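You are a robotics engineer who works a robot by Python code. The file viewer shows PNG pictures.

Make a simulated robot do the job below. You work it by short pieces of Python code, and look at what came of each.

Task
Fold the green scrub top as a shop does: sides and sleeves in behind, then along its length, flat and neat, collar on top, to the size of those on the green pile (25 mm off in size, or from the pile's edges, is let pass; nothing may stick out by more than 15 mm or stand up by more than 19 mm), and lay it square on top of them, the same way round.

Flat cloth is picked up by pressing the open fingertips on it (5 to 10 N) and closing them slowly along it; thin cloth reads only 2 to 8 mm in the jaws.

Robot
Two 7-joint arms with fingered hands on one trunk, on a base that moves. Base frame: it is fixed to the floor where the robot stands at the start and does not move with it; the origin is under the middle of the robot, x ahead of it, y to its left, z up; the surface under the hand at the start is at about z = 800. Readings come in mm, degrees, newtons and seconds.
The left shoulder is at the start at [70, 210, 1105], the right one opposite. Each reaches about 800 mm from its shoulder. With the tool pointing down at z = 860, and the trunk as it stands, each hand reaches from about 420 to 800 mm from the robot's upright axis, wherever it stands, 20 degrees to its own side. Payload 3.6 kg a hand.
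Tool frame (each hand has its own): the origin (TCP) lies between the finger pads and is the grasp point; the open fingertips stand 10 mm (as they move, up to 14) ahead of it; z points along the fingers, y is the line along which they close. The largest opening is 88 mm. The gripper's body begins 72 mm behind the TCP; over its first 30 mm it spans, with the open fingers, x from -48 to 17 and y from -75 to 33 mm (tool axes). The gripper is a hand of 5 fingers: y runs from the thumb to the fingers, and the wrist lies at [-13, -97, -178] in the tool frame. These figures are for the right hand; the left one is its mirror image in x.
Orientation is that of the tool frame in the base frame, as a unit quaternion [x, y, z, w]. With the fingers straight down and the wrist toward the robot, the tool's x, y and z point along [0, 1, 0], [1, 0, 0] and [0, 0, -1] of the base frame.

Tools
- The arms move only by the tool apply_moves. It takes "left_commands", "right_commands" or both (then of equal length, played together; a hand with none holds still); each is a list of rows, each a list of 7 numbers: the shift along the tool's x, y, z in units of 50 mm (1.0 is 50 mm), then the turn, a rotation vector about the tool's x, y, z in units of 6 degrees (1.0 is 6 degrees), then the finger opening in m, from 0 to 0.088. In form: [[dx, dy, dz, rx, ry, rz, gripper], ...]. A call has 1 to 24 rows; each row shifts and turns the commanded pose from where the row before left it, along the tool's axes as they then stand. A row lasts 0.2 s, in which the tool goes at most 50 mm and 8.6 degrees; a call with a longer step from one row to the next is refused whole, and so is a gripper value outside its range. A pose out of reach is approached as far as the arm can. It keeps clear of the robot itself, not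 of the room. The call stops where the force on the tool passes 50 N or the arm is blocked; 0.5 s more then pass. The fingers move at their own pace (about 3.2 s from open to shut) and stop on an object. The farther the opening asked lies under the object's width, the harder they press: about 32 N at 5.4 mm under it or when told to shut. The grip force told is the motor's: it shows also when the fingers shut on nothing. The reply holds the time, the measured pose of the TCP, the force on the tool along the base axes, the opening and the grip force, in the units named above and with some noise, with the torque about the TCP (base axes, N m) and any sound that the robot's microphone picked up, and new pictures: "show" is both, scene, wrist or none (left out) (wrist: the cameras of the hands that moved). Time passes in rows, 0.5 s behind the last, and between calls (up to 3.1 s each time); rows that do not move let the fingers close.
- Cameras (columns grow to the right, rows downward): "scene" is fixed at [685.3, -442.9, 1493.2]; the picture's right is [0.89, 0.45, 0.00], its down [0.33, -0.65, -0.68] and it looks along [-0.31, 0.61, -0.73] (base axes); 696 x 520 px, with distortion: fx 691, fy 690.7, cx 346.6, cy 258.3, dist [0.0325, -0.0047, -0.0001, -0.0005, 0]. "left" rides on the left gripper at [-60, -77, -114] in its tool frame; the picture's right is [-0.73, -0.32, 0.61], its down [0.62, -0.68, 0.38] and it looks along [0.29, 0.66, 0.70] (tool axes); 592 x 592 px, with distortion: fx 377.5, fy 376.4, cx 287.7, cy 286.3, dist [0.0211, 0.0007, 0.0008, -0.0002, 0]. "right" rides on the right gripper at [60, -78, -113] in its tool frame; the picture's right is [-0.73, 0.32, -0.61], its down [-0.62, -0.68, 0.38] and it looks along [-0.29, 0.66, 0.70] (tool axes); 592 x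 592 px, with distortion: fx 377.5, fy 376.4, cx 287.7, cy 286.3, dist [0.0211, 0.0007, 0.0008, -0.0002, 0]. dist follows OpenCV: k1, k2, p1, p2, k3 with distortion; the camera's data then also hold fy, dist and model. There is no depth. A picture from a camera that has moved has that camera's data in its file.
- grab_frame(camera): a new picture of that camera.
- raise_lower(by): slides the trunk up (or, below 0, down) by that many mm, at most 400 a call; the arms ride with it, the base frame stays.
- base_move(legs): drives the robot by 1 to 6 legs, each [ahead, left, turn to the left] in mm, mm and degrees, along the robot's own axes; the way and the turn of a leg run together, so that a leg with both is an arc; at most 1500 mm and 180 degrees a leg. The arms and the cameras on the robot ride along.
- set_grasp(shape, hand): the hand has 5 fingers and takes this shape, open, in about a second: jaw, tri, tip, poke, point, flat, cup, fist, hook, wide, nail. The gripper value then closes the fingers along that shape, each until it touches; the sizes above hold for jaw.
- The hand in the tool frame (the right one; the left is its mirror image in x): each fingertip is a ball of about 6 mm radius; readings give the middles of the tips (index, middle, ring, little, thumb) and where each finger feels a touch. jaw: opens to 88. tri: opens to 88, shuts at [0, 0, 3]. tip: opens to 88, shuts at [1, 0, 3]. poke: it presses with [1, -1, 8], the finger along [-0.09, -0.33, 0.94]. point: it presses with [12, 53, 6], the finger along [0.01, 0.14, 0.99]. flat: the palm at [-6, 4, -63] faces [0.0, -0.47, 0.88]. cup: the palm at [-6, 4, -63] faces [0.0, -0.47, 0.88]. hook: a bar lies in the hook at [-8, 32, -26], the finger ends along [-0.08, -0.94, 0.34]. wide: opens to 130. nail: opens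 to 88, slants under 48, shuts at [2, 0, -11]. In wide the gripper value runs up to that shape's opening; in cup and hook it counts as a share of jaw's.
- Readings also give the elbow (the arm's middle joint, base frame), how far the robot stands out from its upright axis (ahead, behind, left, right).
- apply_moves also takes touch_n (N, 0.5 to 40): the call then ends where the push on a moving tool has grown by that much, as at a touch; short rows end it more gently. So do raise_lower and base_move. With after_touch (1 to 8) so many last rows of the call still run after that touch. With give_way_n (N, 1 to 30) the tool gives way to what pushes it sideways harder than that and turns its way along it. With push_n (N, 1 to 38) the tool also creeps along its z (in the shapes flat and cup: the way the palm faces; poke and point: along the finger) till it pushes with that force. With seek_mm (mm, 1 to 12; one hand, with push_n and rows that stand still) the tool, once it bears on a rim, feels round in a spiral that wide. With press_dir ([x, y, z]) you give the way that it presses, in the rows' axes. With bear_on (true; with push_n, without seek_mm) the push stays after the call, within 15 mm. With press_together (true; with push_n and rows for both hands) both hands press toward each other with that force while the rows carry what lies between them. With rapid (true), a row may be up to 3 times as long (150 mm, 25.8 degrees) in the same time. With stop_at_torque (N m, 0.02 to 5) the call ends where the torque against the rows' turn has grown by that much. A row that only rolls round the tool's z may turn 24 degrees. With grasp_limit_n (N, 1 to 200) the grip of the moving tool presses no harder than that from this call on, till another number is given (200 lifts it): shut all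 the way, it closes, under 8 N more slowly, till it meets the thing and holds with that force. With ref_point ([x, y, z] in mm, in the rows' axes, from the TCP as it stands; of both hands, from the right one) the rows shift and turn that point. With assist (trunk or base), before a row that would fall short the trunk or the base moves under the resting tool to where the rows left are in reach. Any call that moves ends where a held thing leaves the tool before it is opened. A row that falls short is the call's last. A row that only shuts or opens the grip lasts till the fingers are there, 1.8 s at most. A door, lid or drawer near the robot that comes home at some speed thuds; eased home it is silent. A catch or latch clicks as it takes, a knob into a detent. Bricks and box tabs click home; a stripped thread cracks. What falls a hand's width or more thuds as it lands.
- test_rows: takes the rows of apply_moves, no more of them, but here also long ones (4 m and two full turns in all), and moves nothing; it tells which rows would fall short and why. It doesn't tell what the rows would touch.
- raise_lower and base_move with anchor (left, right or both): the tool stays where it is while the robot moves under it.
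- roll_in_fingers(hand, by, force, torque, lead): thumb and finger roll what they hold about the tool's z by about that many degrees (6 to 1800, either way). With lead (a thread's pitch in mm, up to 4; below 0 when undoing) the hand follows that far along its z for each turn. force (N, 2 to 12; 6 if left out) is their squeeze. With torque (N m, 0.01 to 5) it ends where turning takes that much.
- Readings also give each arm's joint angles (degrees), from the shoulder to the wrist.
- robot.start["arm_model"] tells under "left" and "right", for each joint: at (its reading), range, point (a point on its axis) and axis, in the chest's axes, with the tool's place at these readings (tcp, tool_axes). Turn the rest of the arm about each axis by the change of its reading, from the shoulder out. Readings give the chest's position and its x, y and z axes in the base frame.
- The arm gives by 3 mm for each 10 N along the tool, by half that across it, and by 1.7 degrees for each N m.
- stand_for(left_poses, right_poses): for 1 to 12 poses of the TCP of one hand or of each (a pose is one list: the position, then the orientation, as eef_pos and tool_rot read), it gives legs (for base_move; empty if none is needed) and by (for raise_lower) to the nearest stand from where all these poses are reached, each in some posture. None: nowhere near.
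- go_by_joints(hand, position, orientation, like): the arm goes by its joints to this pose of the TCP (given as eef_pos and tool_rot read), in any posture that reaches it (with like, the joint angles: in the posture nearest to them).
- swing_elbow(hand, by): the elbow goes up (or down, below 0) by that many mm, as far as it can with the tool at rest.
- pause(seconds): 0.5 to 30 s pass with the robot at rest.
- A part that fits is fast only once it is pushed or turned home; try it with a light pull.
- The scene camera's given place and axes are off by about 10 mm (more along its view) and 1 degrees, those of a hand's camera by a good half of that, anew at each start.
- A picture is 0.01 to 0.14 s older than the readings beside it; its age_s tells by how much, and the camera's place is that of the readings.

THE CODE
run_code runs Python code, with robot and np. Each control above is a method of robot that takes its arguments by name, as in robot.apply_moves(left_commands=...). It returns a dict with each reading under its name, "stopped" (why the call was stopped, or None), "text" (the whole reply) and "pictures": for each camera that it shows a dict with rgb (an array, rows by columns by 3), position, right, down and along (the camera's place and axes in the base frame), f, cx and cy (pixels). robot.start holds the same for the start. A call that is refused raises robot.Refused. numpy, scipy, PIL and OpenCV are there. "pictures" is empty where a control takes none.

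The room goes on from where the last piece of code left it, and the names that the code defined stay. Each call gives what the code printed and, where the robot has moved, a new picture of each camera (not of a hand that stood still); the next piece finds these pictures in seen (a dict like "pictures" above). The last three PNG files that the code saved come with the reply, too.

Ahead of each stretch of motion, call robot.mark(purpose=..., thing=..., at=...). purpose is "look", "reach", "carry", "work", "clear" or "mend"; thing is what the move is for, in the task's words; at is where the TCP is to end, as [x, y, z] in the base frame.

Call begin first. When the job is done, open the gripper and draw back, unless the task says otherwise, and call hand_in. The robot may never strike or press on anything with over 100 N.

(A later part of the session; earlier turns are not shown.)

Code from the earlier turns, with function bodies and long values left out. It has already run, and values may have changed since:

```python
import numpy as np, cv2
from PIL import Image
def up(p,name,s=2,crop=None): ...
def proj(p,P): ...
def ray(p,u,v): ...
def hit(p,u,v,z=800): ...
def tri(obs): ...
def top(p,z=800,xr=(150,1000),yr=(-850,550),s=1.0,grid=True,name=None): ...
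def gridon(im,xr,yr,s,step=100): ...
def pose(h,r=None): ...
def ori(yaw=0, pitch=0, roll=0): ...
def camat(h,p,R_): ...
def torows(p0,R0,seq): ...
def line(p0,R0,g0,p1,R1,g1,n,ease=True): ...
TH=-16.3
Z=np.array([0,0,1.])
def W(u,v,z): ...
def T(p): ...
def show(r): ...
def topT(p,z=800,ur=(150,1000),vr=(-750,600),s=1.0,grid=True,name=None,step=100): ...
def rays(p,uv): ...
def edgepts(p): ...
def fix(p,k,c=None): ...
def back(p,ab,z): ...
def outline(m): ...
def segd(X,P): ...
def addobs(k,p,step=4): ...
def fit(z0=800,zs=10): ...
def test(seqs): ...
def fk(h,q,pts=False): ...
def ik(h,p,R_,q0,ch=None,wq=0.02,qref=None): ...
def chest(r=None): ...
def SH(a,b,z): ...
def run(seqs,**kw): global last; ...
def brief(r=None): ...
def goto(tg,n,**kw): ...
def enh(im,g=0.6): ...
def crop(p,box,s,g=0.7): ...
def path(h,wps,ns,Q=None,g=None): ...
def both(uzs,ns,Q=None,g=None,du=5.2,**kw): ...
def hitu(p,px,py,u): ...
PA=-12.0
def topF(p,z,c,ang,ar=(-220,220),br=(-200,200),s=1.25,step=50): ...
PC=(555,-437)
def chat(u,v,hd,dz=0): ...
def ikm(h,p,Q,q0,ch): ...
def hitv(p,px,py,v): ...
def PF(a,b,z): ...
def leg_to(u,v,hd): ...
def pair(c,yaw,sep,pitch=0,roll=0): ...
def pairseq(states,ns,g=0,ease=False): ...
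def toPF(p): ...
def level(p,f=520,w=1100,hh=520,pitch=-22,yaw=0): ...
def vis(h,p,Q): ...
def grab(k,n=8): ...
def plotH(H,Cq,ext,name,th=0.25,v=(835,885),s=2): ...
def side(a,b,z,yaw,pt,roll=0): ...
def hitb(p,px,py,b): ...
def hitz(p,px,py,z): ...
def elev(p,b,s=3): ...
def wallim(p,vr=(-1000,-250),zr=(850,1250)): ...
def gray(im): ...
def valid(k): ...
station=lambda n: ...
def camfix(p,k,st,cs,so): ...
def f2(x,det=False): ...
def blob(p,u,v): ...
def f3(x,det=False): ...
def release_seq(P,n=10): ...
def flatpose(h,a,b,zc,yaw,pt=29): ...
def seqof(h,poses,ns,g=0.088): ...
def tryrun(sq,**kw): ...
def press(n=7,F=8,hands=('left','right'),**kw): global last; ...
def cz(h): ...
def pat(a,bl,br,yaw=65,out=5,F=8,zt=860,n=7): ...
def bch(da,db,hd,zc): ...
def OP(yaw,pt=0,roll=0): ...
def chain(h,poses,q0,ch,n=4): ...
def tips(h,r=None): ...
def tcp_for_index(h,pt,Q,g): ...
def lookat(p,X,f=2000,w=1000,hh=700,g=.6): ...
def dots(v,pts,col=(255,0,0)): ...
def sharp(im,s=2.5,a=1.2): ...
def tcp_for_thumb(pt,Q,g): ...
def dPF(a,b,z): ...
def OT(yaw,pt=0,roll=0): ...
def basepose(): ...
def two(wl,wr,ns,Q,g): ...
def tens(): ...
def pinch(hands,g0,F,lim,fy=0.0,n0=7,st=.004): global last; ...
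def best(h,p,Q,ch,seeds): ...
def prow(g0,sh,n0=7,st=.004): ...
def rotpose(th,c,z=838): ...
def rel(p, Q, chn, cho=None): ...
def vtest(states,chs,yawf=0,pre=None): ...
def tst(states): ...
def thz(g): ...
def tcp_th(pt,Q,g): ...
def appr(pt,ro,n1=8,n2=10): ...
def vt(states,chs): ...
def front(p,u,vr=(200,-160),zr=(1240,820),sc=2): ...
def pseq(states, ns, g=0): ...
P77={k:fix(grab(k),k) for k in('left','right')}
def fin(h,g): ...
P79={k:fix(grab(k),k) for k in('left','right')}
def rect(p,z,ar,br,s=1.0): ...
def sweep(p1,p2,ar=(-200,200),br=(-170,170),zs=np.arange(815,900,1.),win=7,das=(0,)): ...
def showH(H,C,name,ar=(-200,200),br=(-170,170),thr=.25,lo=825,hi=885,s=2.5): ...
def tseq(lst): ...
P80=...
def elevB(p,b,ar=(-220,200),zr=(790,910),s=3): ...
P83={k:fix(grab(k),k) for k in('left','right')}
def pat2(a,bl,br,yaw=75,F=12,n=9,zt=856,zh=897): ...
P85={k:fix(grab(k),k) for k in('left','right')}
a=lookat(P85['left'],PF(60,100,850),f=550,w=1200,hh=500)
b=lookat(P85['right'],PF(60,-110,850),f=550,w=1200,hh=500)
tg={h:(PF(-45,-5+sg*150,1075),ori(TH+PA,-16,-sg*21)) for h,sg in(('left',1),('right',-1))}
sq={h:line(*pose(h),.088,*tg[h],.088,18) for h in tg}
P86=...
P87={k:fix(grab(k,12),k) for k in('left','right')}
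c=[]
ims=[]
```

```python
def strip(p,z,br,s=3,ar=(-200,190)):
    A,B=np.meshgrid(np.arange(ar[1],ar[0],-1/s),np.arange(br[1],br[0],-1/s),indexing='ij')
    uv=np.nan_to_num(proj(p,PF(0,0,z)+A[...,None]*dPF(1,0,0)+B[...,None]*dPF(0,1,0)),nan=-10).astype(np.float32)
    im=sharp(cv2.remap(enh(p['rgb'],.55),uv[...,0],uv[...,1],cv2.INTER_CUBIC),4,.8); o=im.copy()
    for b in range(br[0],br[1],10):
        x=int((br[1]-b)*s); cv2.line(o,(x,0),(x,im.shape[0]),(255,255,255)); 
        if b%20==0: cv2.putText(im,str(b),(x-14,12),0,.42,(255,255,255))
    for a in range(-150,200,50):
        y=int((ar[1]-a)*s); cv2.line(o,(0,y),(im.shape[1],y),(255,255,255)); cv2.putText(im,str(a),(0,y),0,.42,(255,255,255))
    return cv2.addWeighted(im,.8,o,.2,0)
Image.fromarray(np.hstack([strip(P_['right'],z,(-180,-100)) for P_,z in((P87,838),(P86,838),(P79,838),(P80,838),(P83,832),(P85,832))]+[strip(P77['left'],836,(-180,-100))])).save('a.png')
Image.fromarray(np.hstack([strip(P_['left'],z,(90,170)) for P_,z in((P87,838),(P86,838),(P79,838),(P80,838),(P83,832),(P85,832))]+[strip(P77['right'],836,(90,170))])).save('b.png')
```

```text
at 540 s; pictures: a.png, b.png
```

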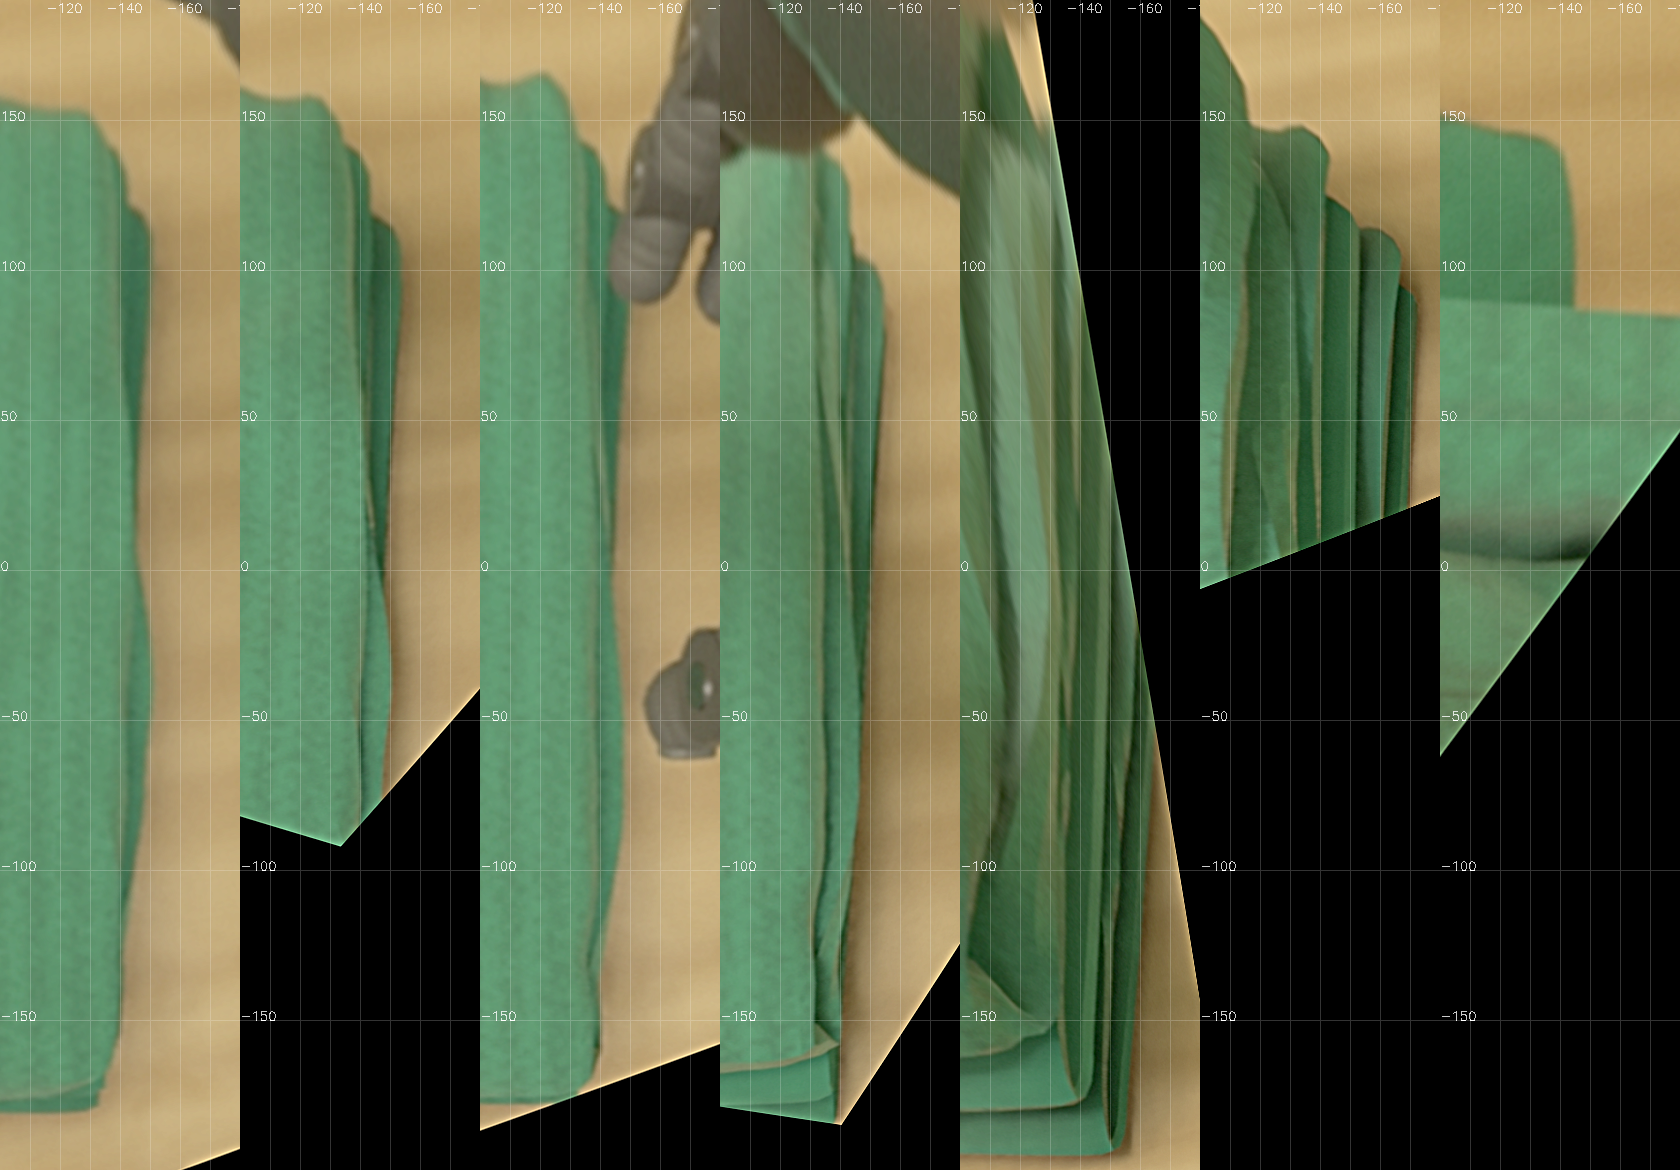

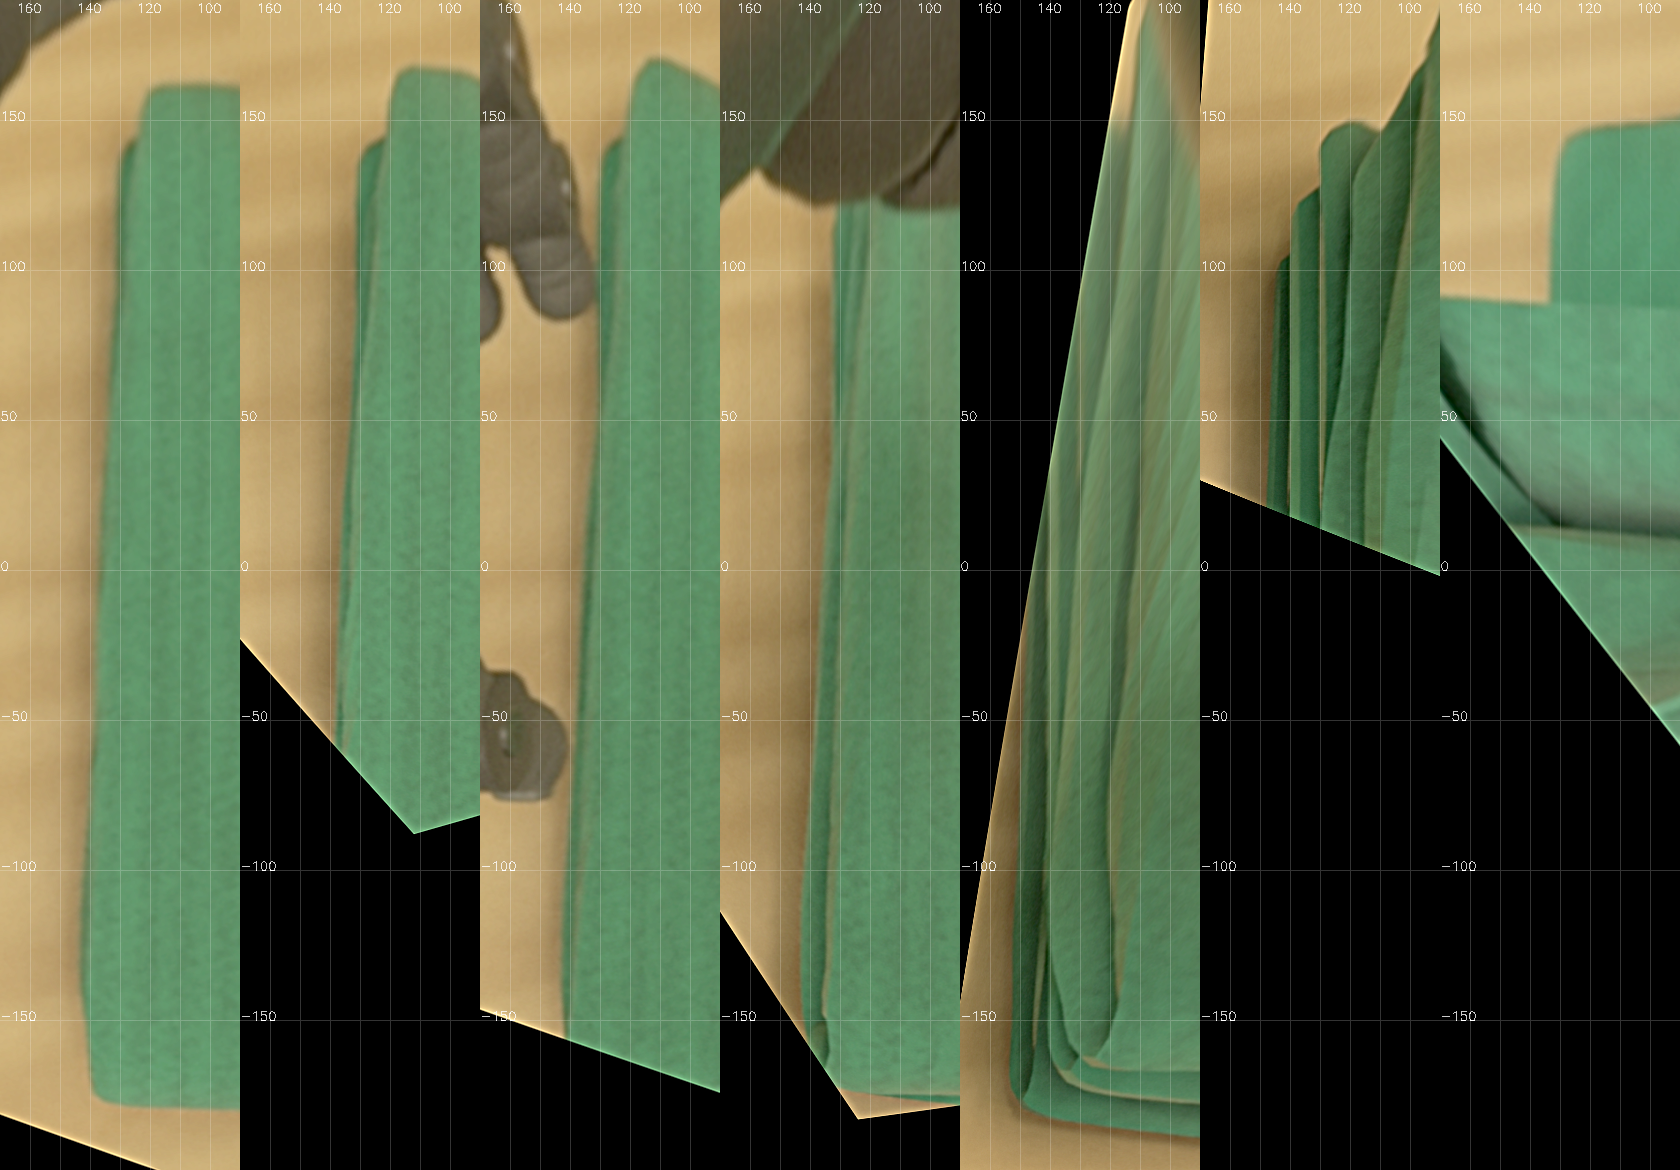

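```python
robot.mark(purpose='clear',thing='folded green scrub top',at=(pose('right')[0]+dPF(-170,0,0)).tolist())
last=robot.base_move(legs=[[-170,0,0]]); brief()
P88={k:fix(grab(k,12),k) for k in('left','right')}
for k in('left','right'): print(k,toPF(P88[k]['position']))
Image.fromarray(np.hstack([enh(topF(P88[k],852,PC,PA,(-240,220),(-200,200),1.7),.7) for k in('left','right')])).save('b.png')
ims=[]
for p1,p2 in((P88['left'],P87['left']),(P88['left'],P88['right']),(P88['right'],P87['right'])):
    H,C=sweep(p1,p2,das=(-1,0,1) if p2 is P88['right'] else (0,),win=5,zs=np.arange(835,895,1.)); ims.append(showH(H,C,None,s=1.8))
Image.fromarray(np.hstack(ims)).save('c.png')
```

```text
left [ 376.3 -252.  1074.7] F [-1.5, 0.5, -0.6] w 0.0 gf 0.0 q [126.2, 59.1, -128.4, 129.2, 85.2, -49.5, 79.2]
right [ 313.2 -545.1 1074.4] F [0.9, -0.6, 0.4] w 80.4 gf 0.0 q [125.7, 59.7, -127.6, 129.7, 84.5, -50.2, 79.8]
t 542.4 chest [-155.6, -277.8, 1242.3] stopped None
   left_fingertips: [[-10.6, 80.9, -21.1], [9.2, 89.1, -15.5], [27.1, 80.2, -17.0], [45.9, 62.1, -30.8], [-35.1, 46.9, -39.8]]
   right_fingertips: [[9.0, 80.0, -20.7], [-8.8, 88.5, -16.3], [-27.1, 81.6, -19.2], [-46.0, 63.0, -30.3], [35.1, 47.2, -39.5]]
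left [-250.3  132.4 1216.1]
right [-259.7 -142.5 1222.8]
at 542 s; pictures: scene, right, left, b.png, c.png
```

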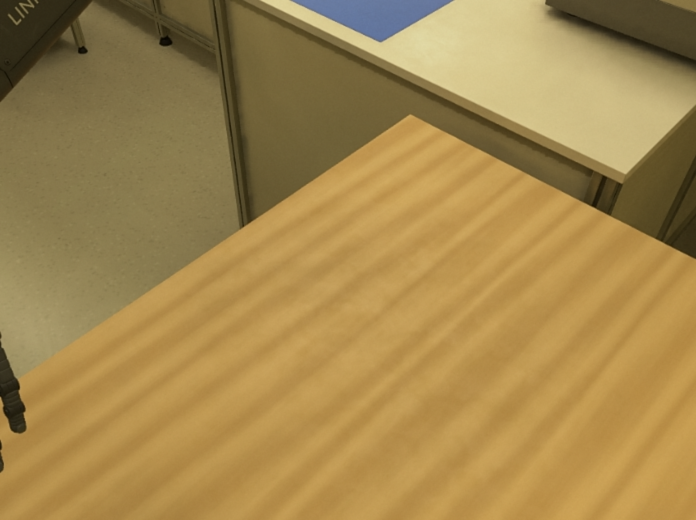

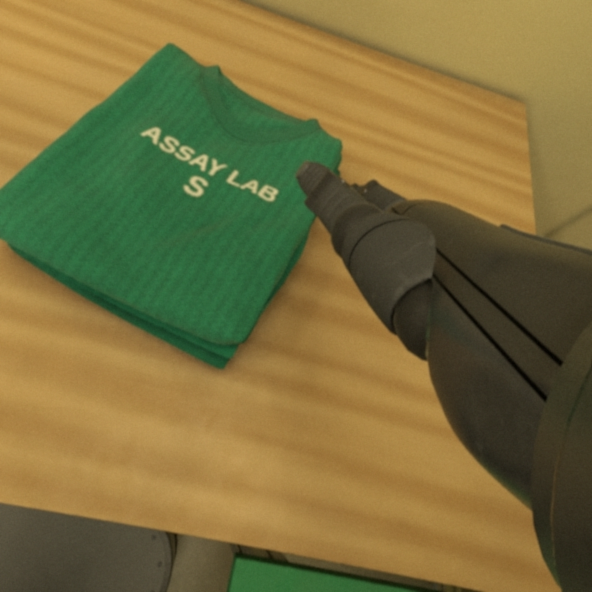

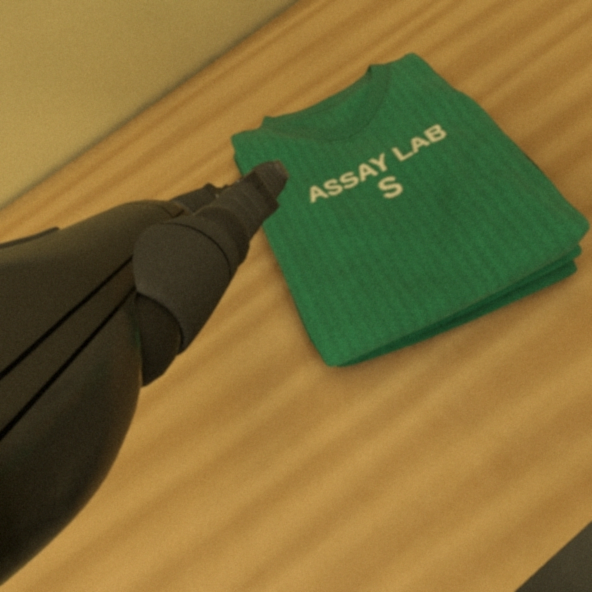

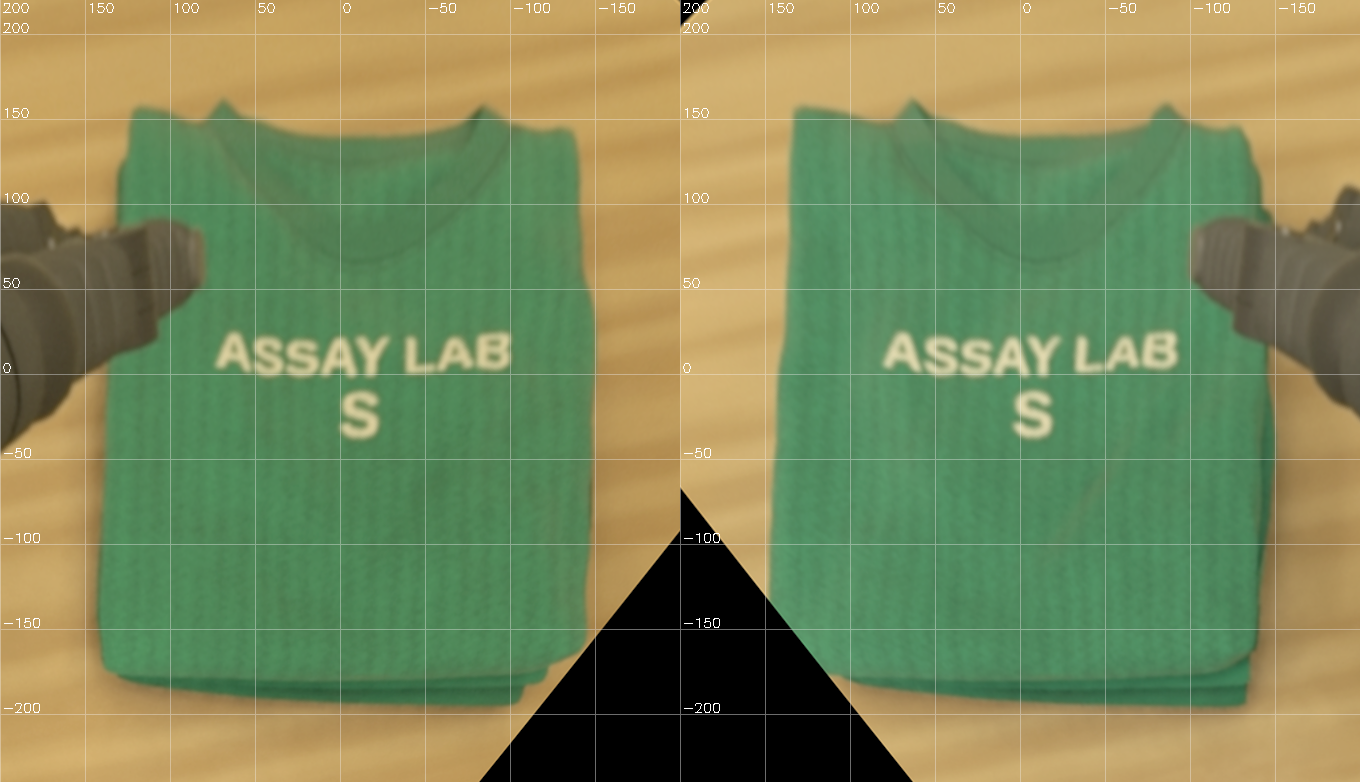

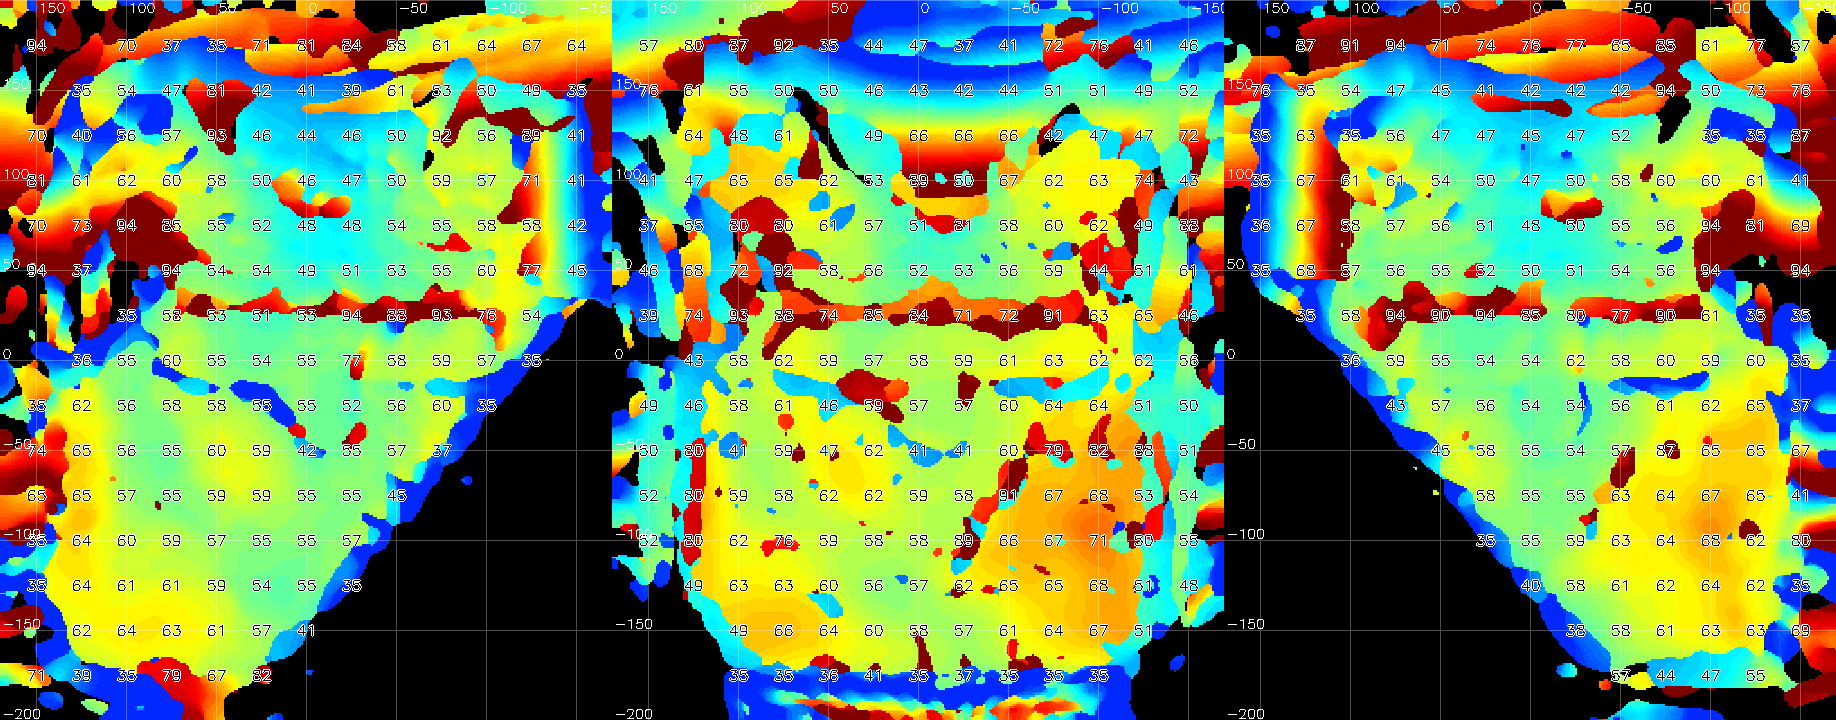

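```python
def zfit(p1,p2,ar,br,zs,das=(0,),sg=(1.0,5)):
    gb=lambda x,s:cv2.GaussianBlur(x,(0,0),s); res=[]
    pad=15; ar2=(ar[0]-pad,ar[1]+pad); br2=(br[0]-pad,br[1]+pad)
    for z in zs:
        a,o1=rect(p1,z,ar2,br2); a=(gb(a,sg[0])-gb(a,sg[1]))[pad:-pad,pad:-pad]
        for da in das:
            b,o2=rect(p2,z,(ar2[0]+da,ar2[1]+da),br2); b=b[:a.shape[0]+2*pad]; b=(gb(b,sg[0])-gb(b,sg[1]))[pad:-pad,pad:-pad]
            if not(o1.all() and o2.all()): continue
            res.append(((a*b).sum()/np.sqrt((a*a).sum()*(b*b).sum()),z,da))
    return np.round(max(res),2) if res else None
zs=np.arange(788,815,.5)
print('table LR88',zfit(P88['left'],P88['right'],(-290,-230),(-30,30),zs))
print('table LR88 far',zfit(P88['left'],P88['right'],(250,330),(-40,40),zs))
print('table monoR',zfit(P88['right'],P87['right'],(-130,-30),(-230,-180),zs),zfit(P88['right'],P87['right'],(250,330),(-40,40),zs))
print('table monoL',zfit(P88['left'],P87['left'],(-130,-50),(175,215),zs),zfit(P88['left'],P87['left'],(250,330),(-40,40),zs))
zs=np.arange(850,885,.5)
for nm,p1,p2,das in(('LR88',P88['left'],P88['right'],(0,.5)),('monoR',P88['right'],P87['right'],(0,))):
    print(nm,'swell',zfit(p1,p2,(-105,-85),(-108,-88),zs,das),'centre',zfit(p1,p2,(-85,-60),(-20,0),zs,das))
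H,C=sweep(P88['right'],P87['right'],win=6,zs=np.arange(840,885,1.)); H2,C2=sweep(P88['left'],P87['left'],win=6,zs=np.arange(840,885,1.))
m=np.zeros_like(C,bool); m[60:365,45:305]=True
Hh=np.where(C>C2,H,H2); Cc=np.maximum(C,C2); v=Hh[m&(Cc>.55)]; print(len(v),np.percentile(v,[5,25,50,75,95,99]))
a=lookat(P88['left'],PF(-10,0,850),f=1000,w=900,hh=800); b=lookat(P88['right'],PF(-10,0,850),f=1000,w=900,hh=800)
Image.fromarray(np.hstack([sharp(a['rgb'],3,.7),sharp(b['rgb'],3,.7)])).save('a.png')
```

```text
table LR88 None
table LR88 far [  0.9 813.    0. ]
table monoR [  0.9 798.    0. ] [  0.9 801.5   0. ]
table monoL [  0.9 799.    0. ] [  0.9 799.    0. ]
LR88 swell [  0.9 871.    0.5] centre [  0.9 858.5   0. ]
monoR swell [  0.9 868.    0. ] centre [  0.9 855.    0. ]
73468 [846. 855. 858. 862. 872. 884.]
at 542 s; pictures: a.png
```

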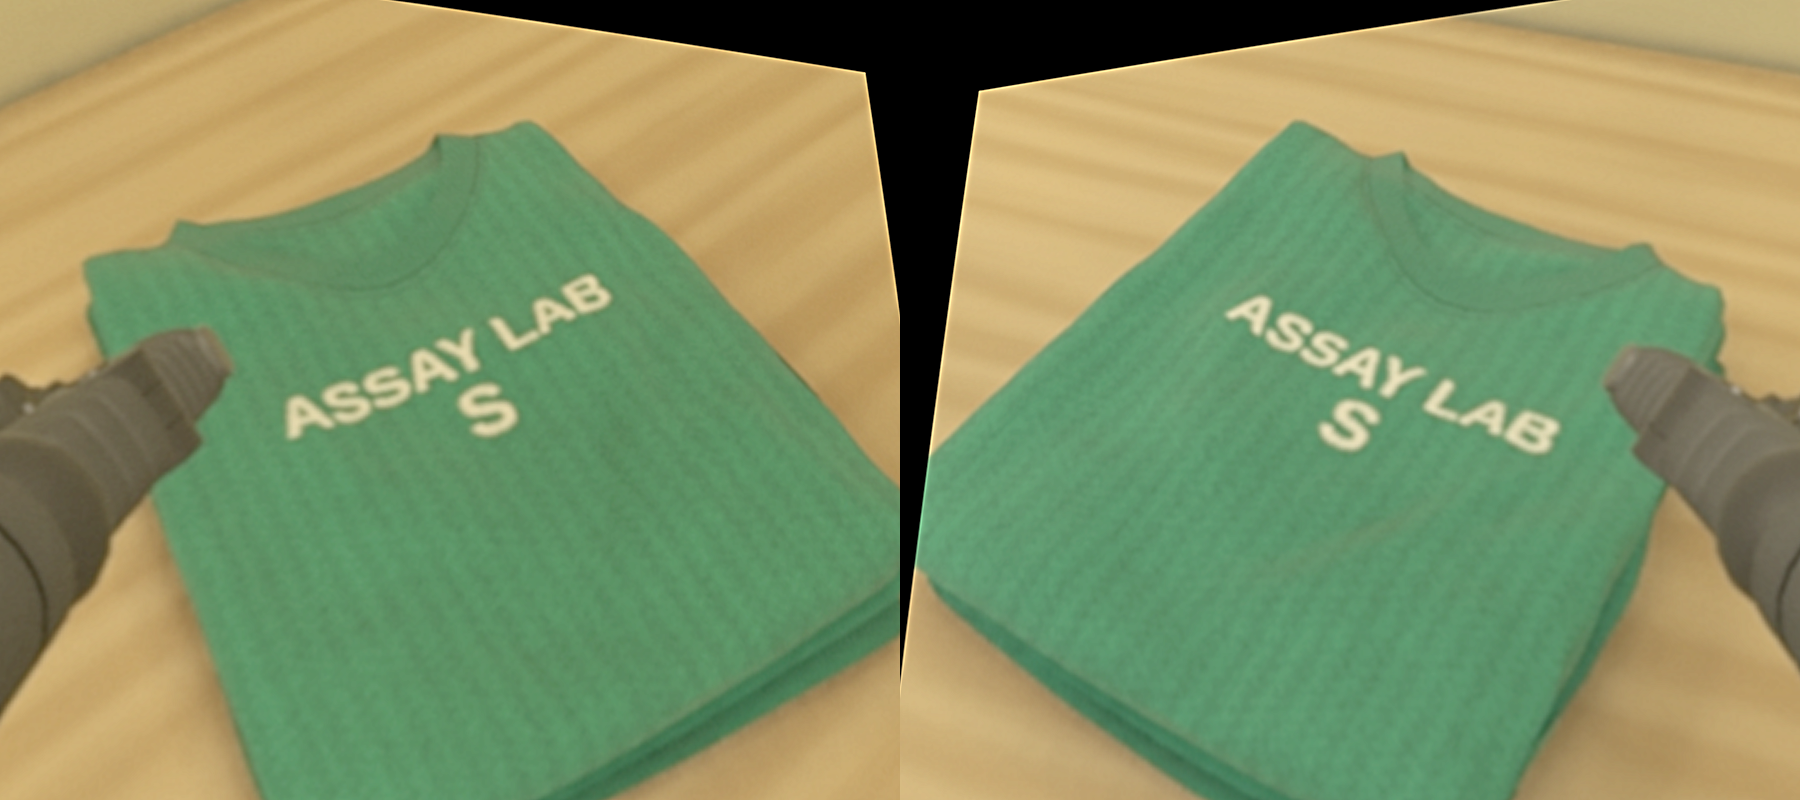

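```python
home=pose('right')
t1=flatpose('right',-114,-126,915,72); t2=flatpose('right',-114,-124,858,72)
robot.mark(purpose='work',thing='right side fold of the green scrub top',at=t2[0].tolist())
s=line(*home,.088,*t1,.088,17)+line(*t1,.088,*t2,.088,6)
print(min(toPF(p+Q.apply([0,90,-10]))[2] for p,Q,g in s[:17]))
if tryrun({'right':s[:17]}):
    P89={'right':fix(grab('right'),'right')}
    tryrun({'right':s[17:]})
    press(14,18,hands=('right',)); print(cz('right'),last['right_contact_force'])
    P90={k:fix(grab(k),k) for k in('left','right')}
    Image.fromarray(np.hstack([sharp(lookat(P89['right'],PF(-80,-125,850),f=700,w=900,hh=500)['rgb'],3,.7),sharp(lookat(P90['left'],PF(-90,-100,850),f=1500,w=700,hh=500)['rgb'],3,.7)])).save('a.png')
```

```text
917.5174876338618
[-114.2 -124.   845.3] [0.7, -1.0, 18.4]
at 552 s; pictures: scene, right, a.png
```

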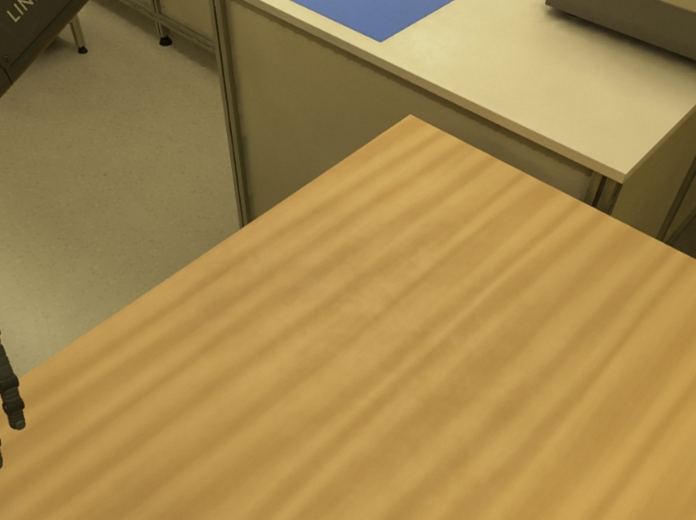

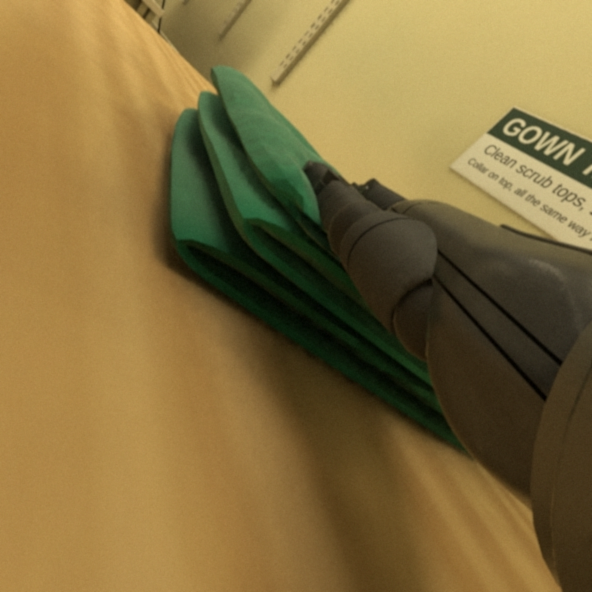

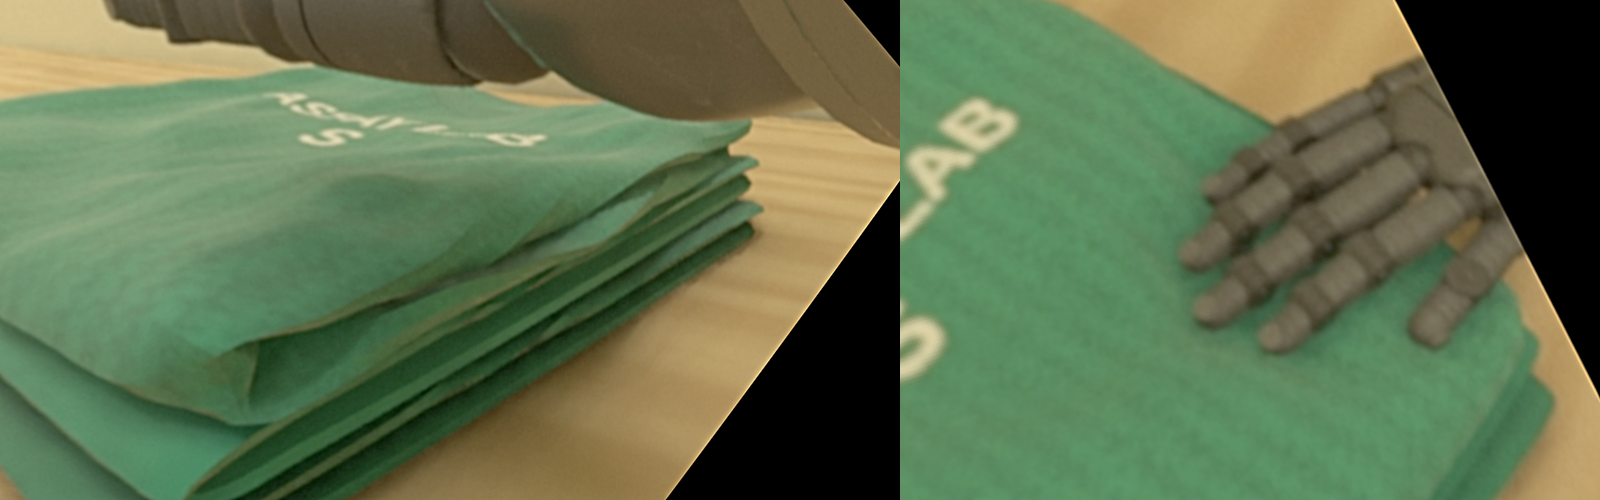

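```python
robot.mark(purpose='clear',thing='folded green scrub top',at=home[0].tolist())
p,Q=pose('right')
s1=line(p,Q,.088,*t1,.088,6); s2=line(*t1,.088,*home,.088,17)
tryrun({'right':s1}); P91={'right':fix(grab('right'),'right')}
p,Q=pose('right'); tryrun({'right':line(p,Q,.088,*home,.088,17)})
P92={k:fix(grab(k,12),k) for k in('left','right')}
Image.fromarray(np.hstack([sharp(lookat(P_['right'],PF(-80,-125,850),f=700,w=900,hh=500)['rgb'],3,.7) for P_ in(P89,P91)])).save('a.png')
H,C=sweep(P92['left'],P92['right'],das=(-1,0,1),win=5,zs=np.arange(835,895,1.)); H0,C0=sweep(P88['left'],P88['right'],das=(-1,0,1),win=5,zs=np.arange(835,895,1.))
Image.fromarray(np.hstack([showH(H0,C0,None,s=2.2),showH(H,C,None,s=2.2)])).save('c.png')
Image.fromarray(np.hstack([strip(P88['right'],838,(-180,-100)),strip(P92['right'],838,(-180,-100)),strip(P88['left'],838,(90,170)),strip(P92['left'],838,(90,170))])).save('b.png')
```

```text
at 558 s; pictures: scene, right, a.png, c.png, b.png
```

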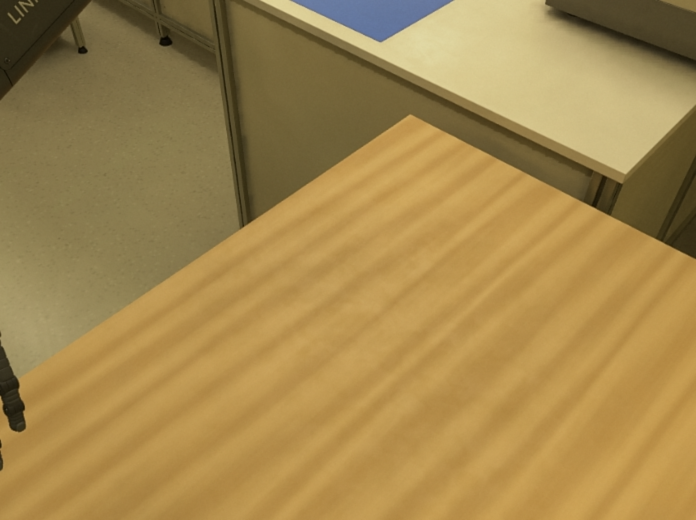

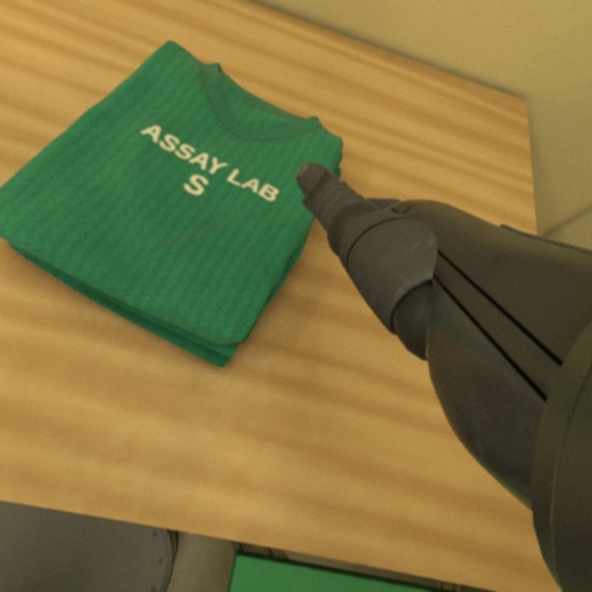

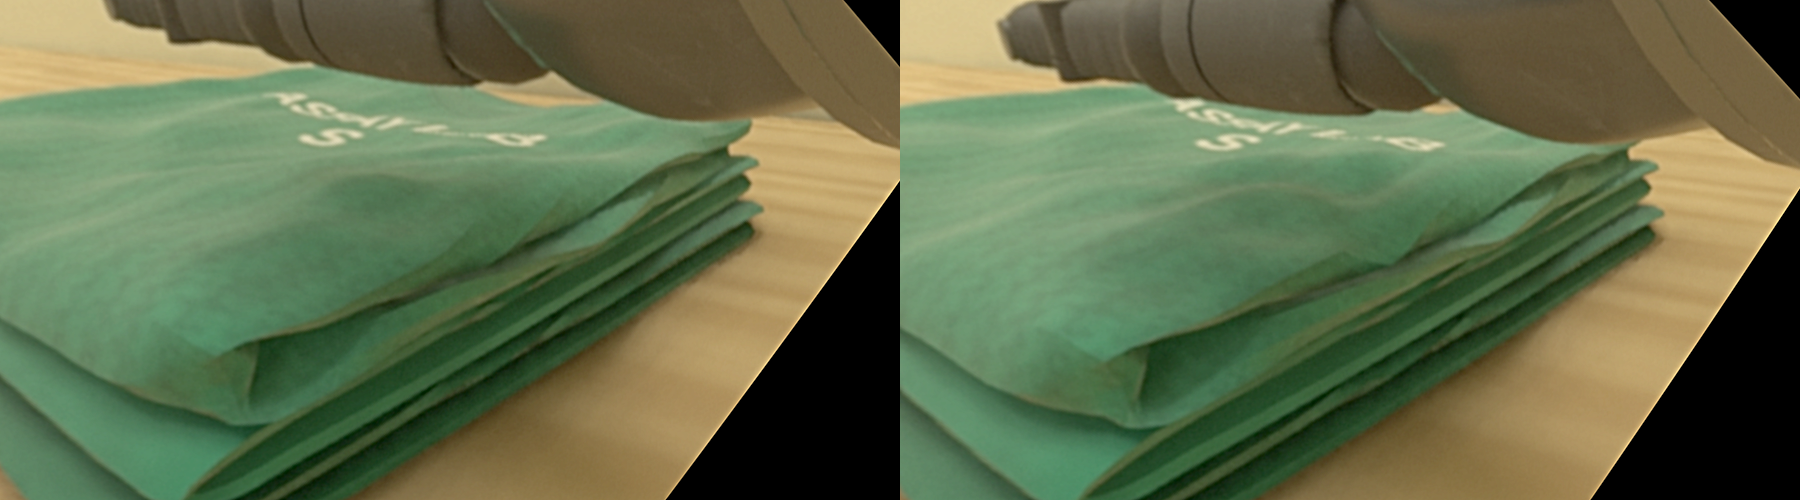

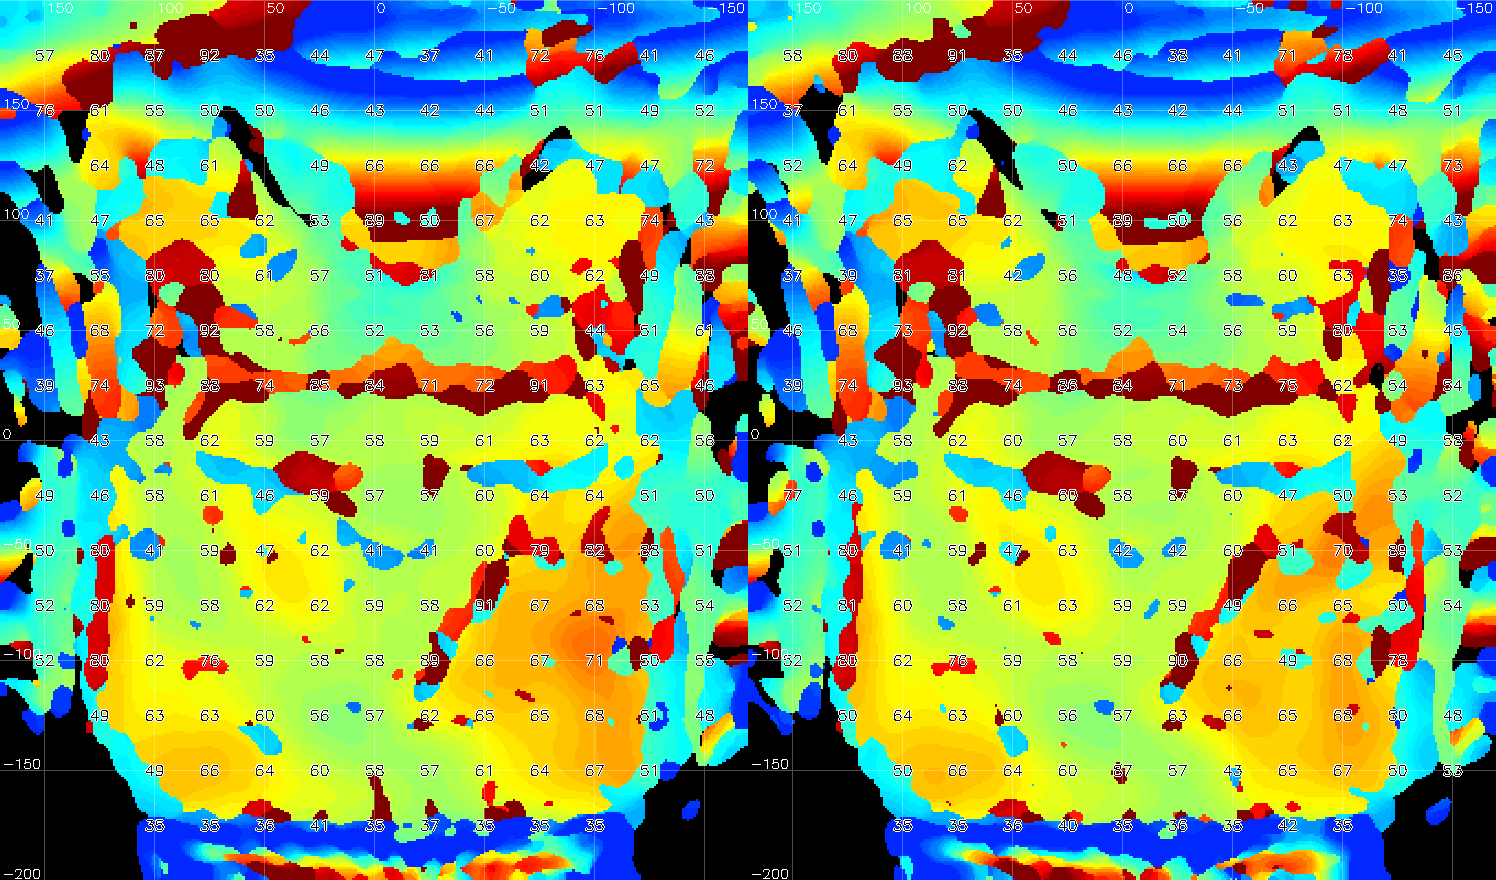

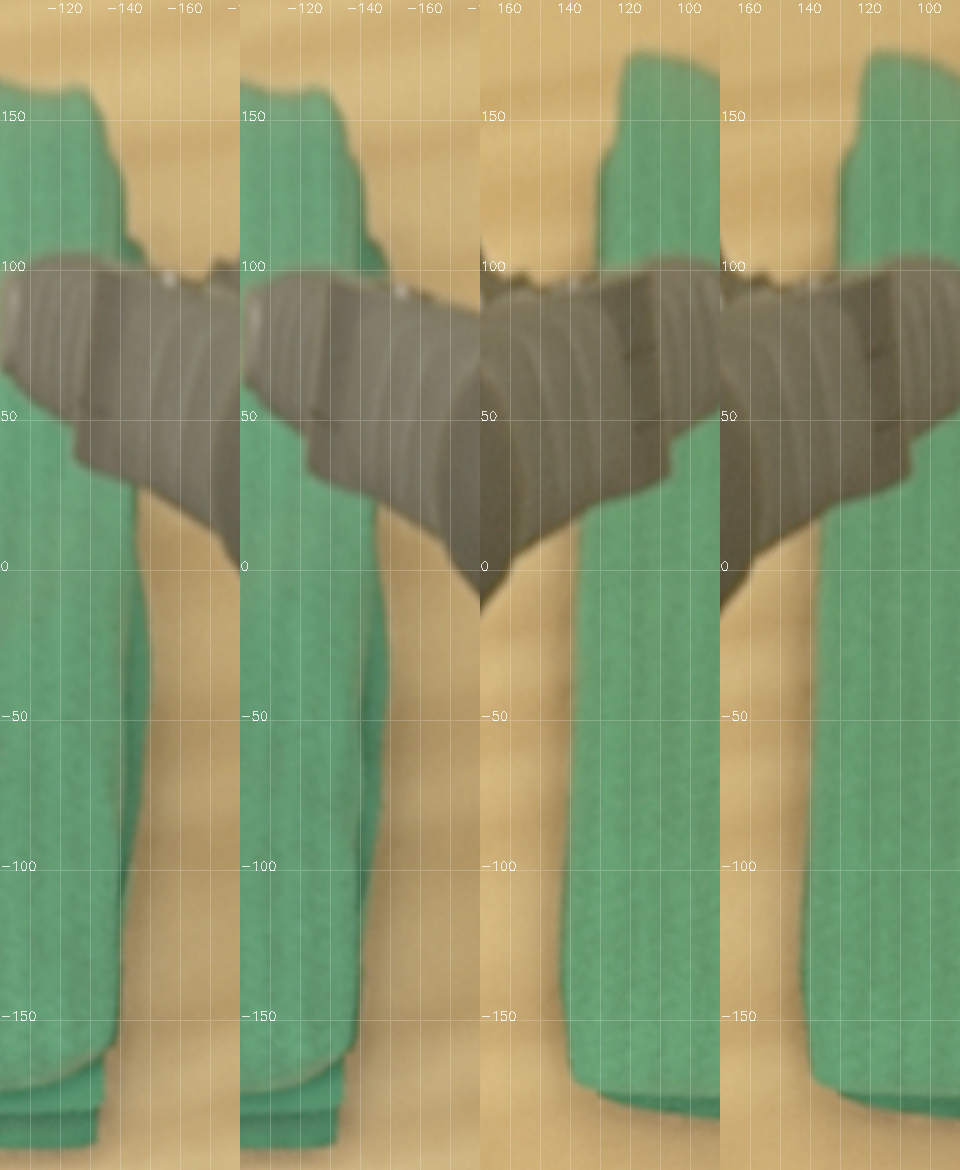

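Request:
hand_in()

```text
Handed in.
```

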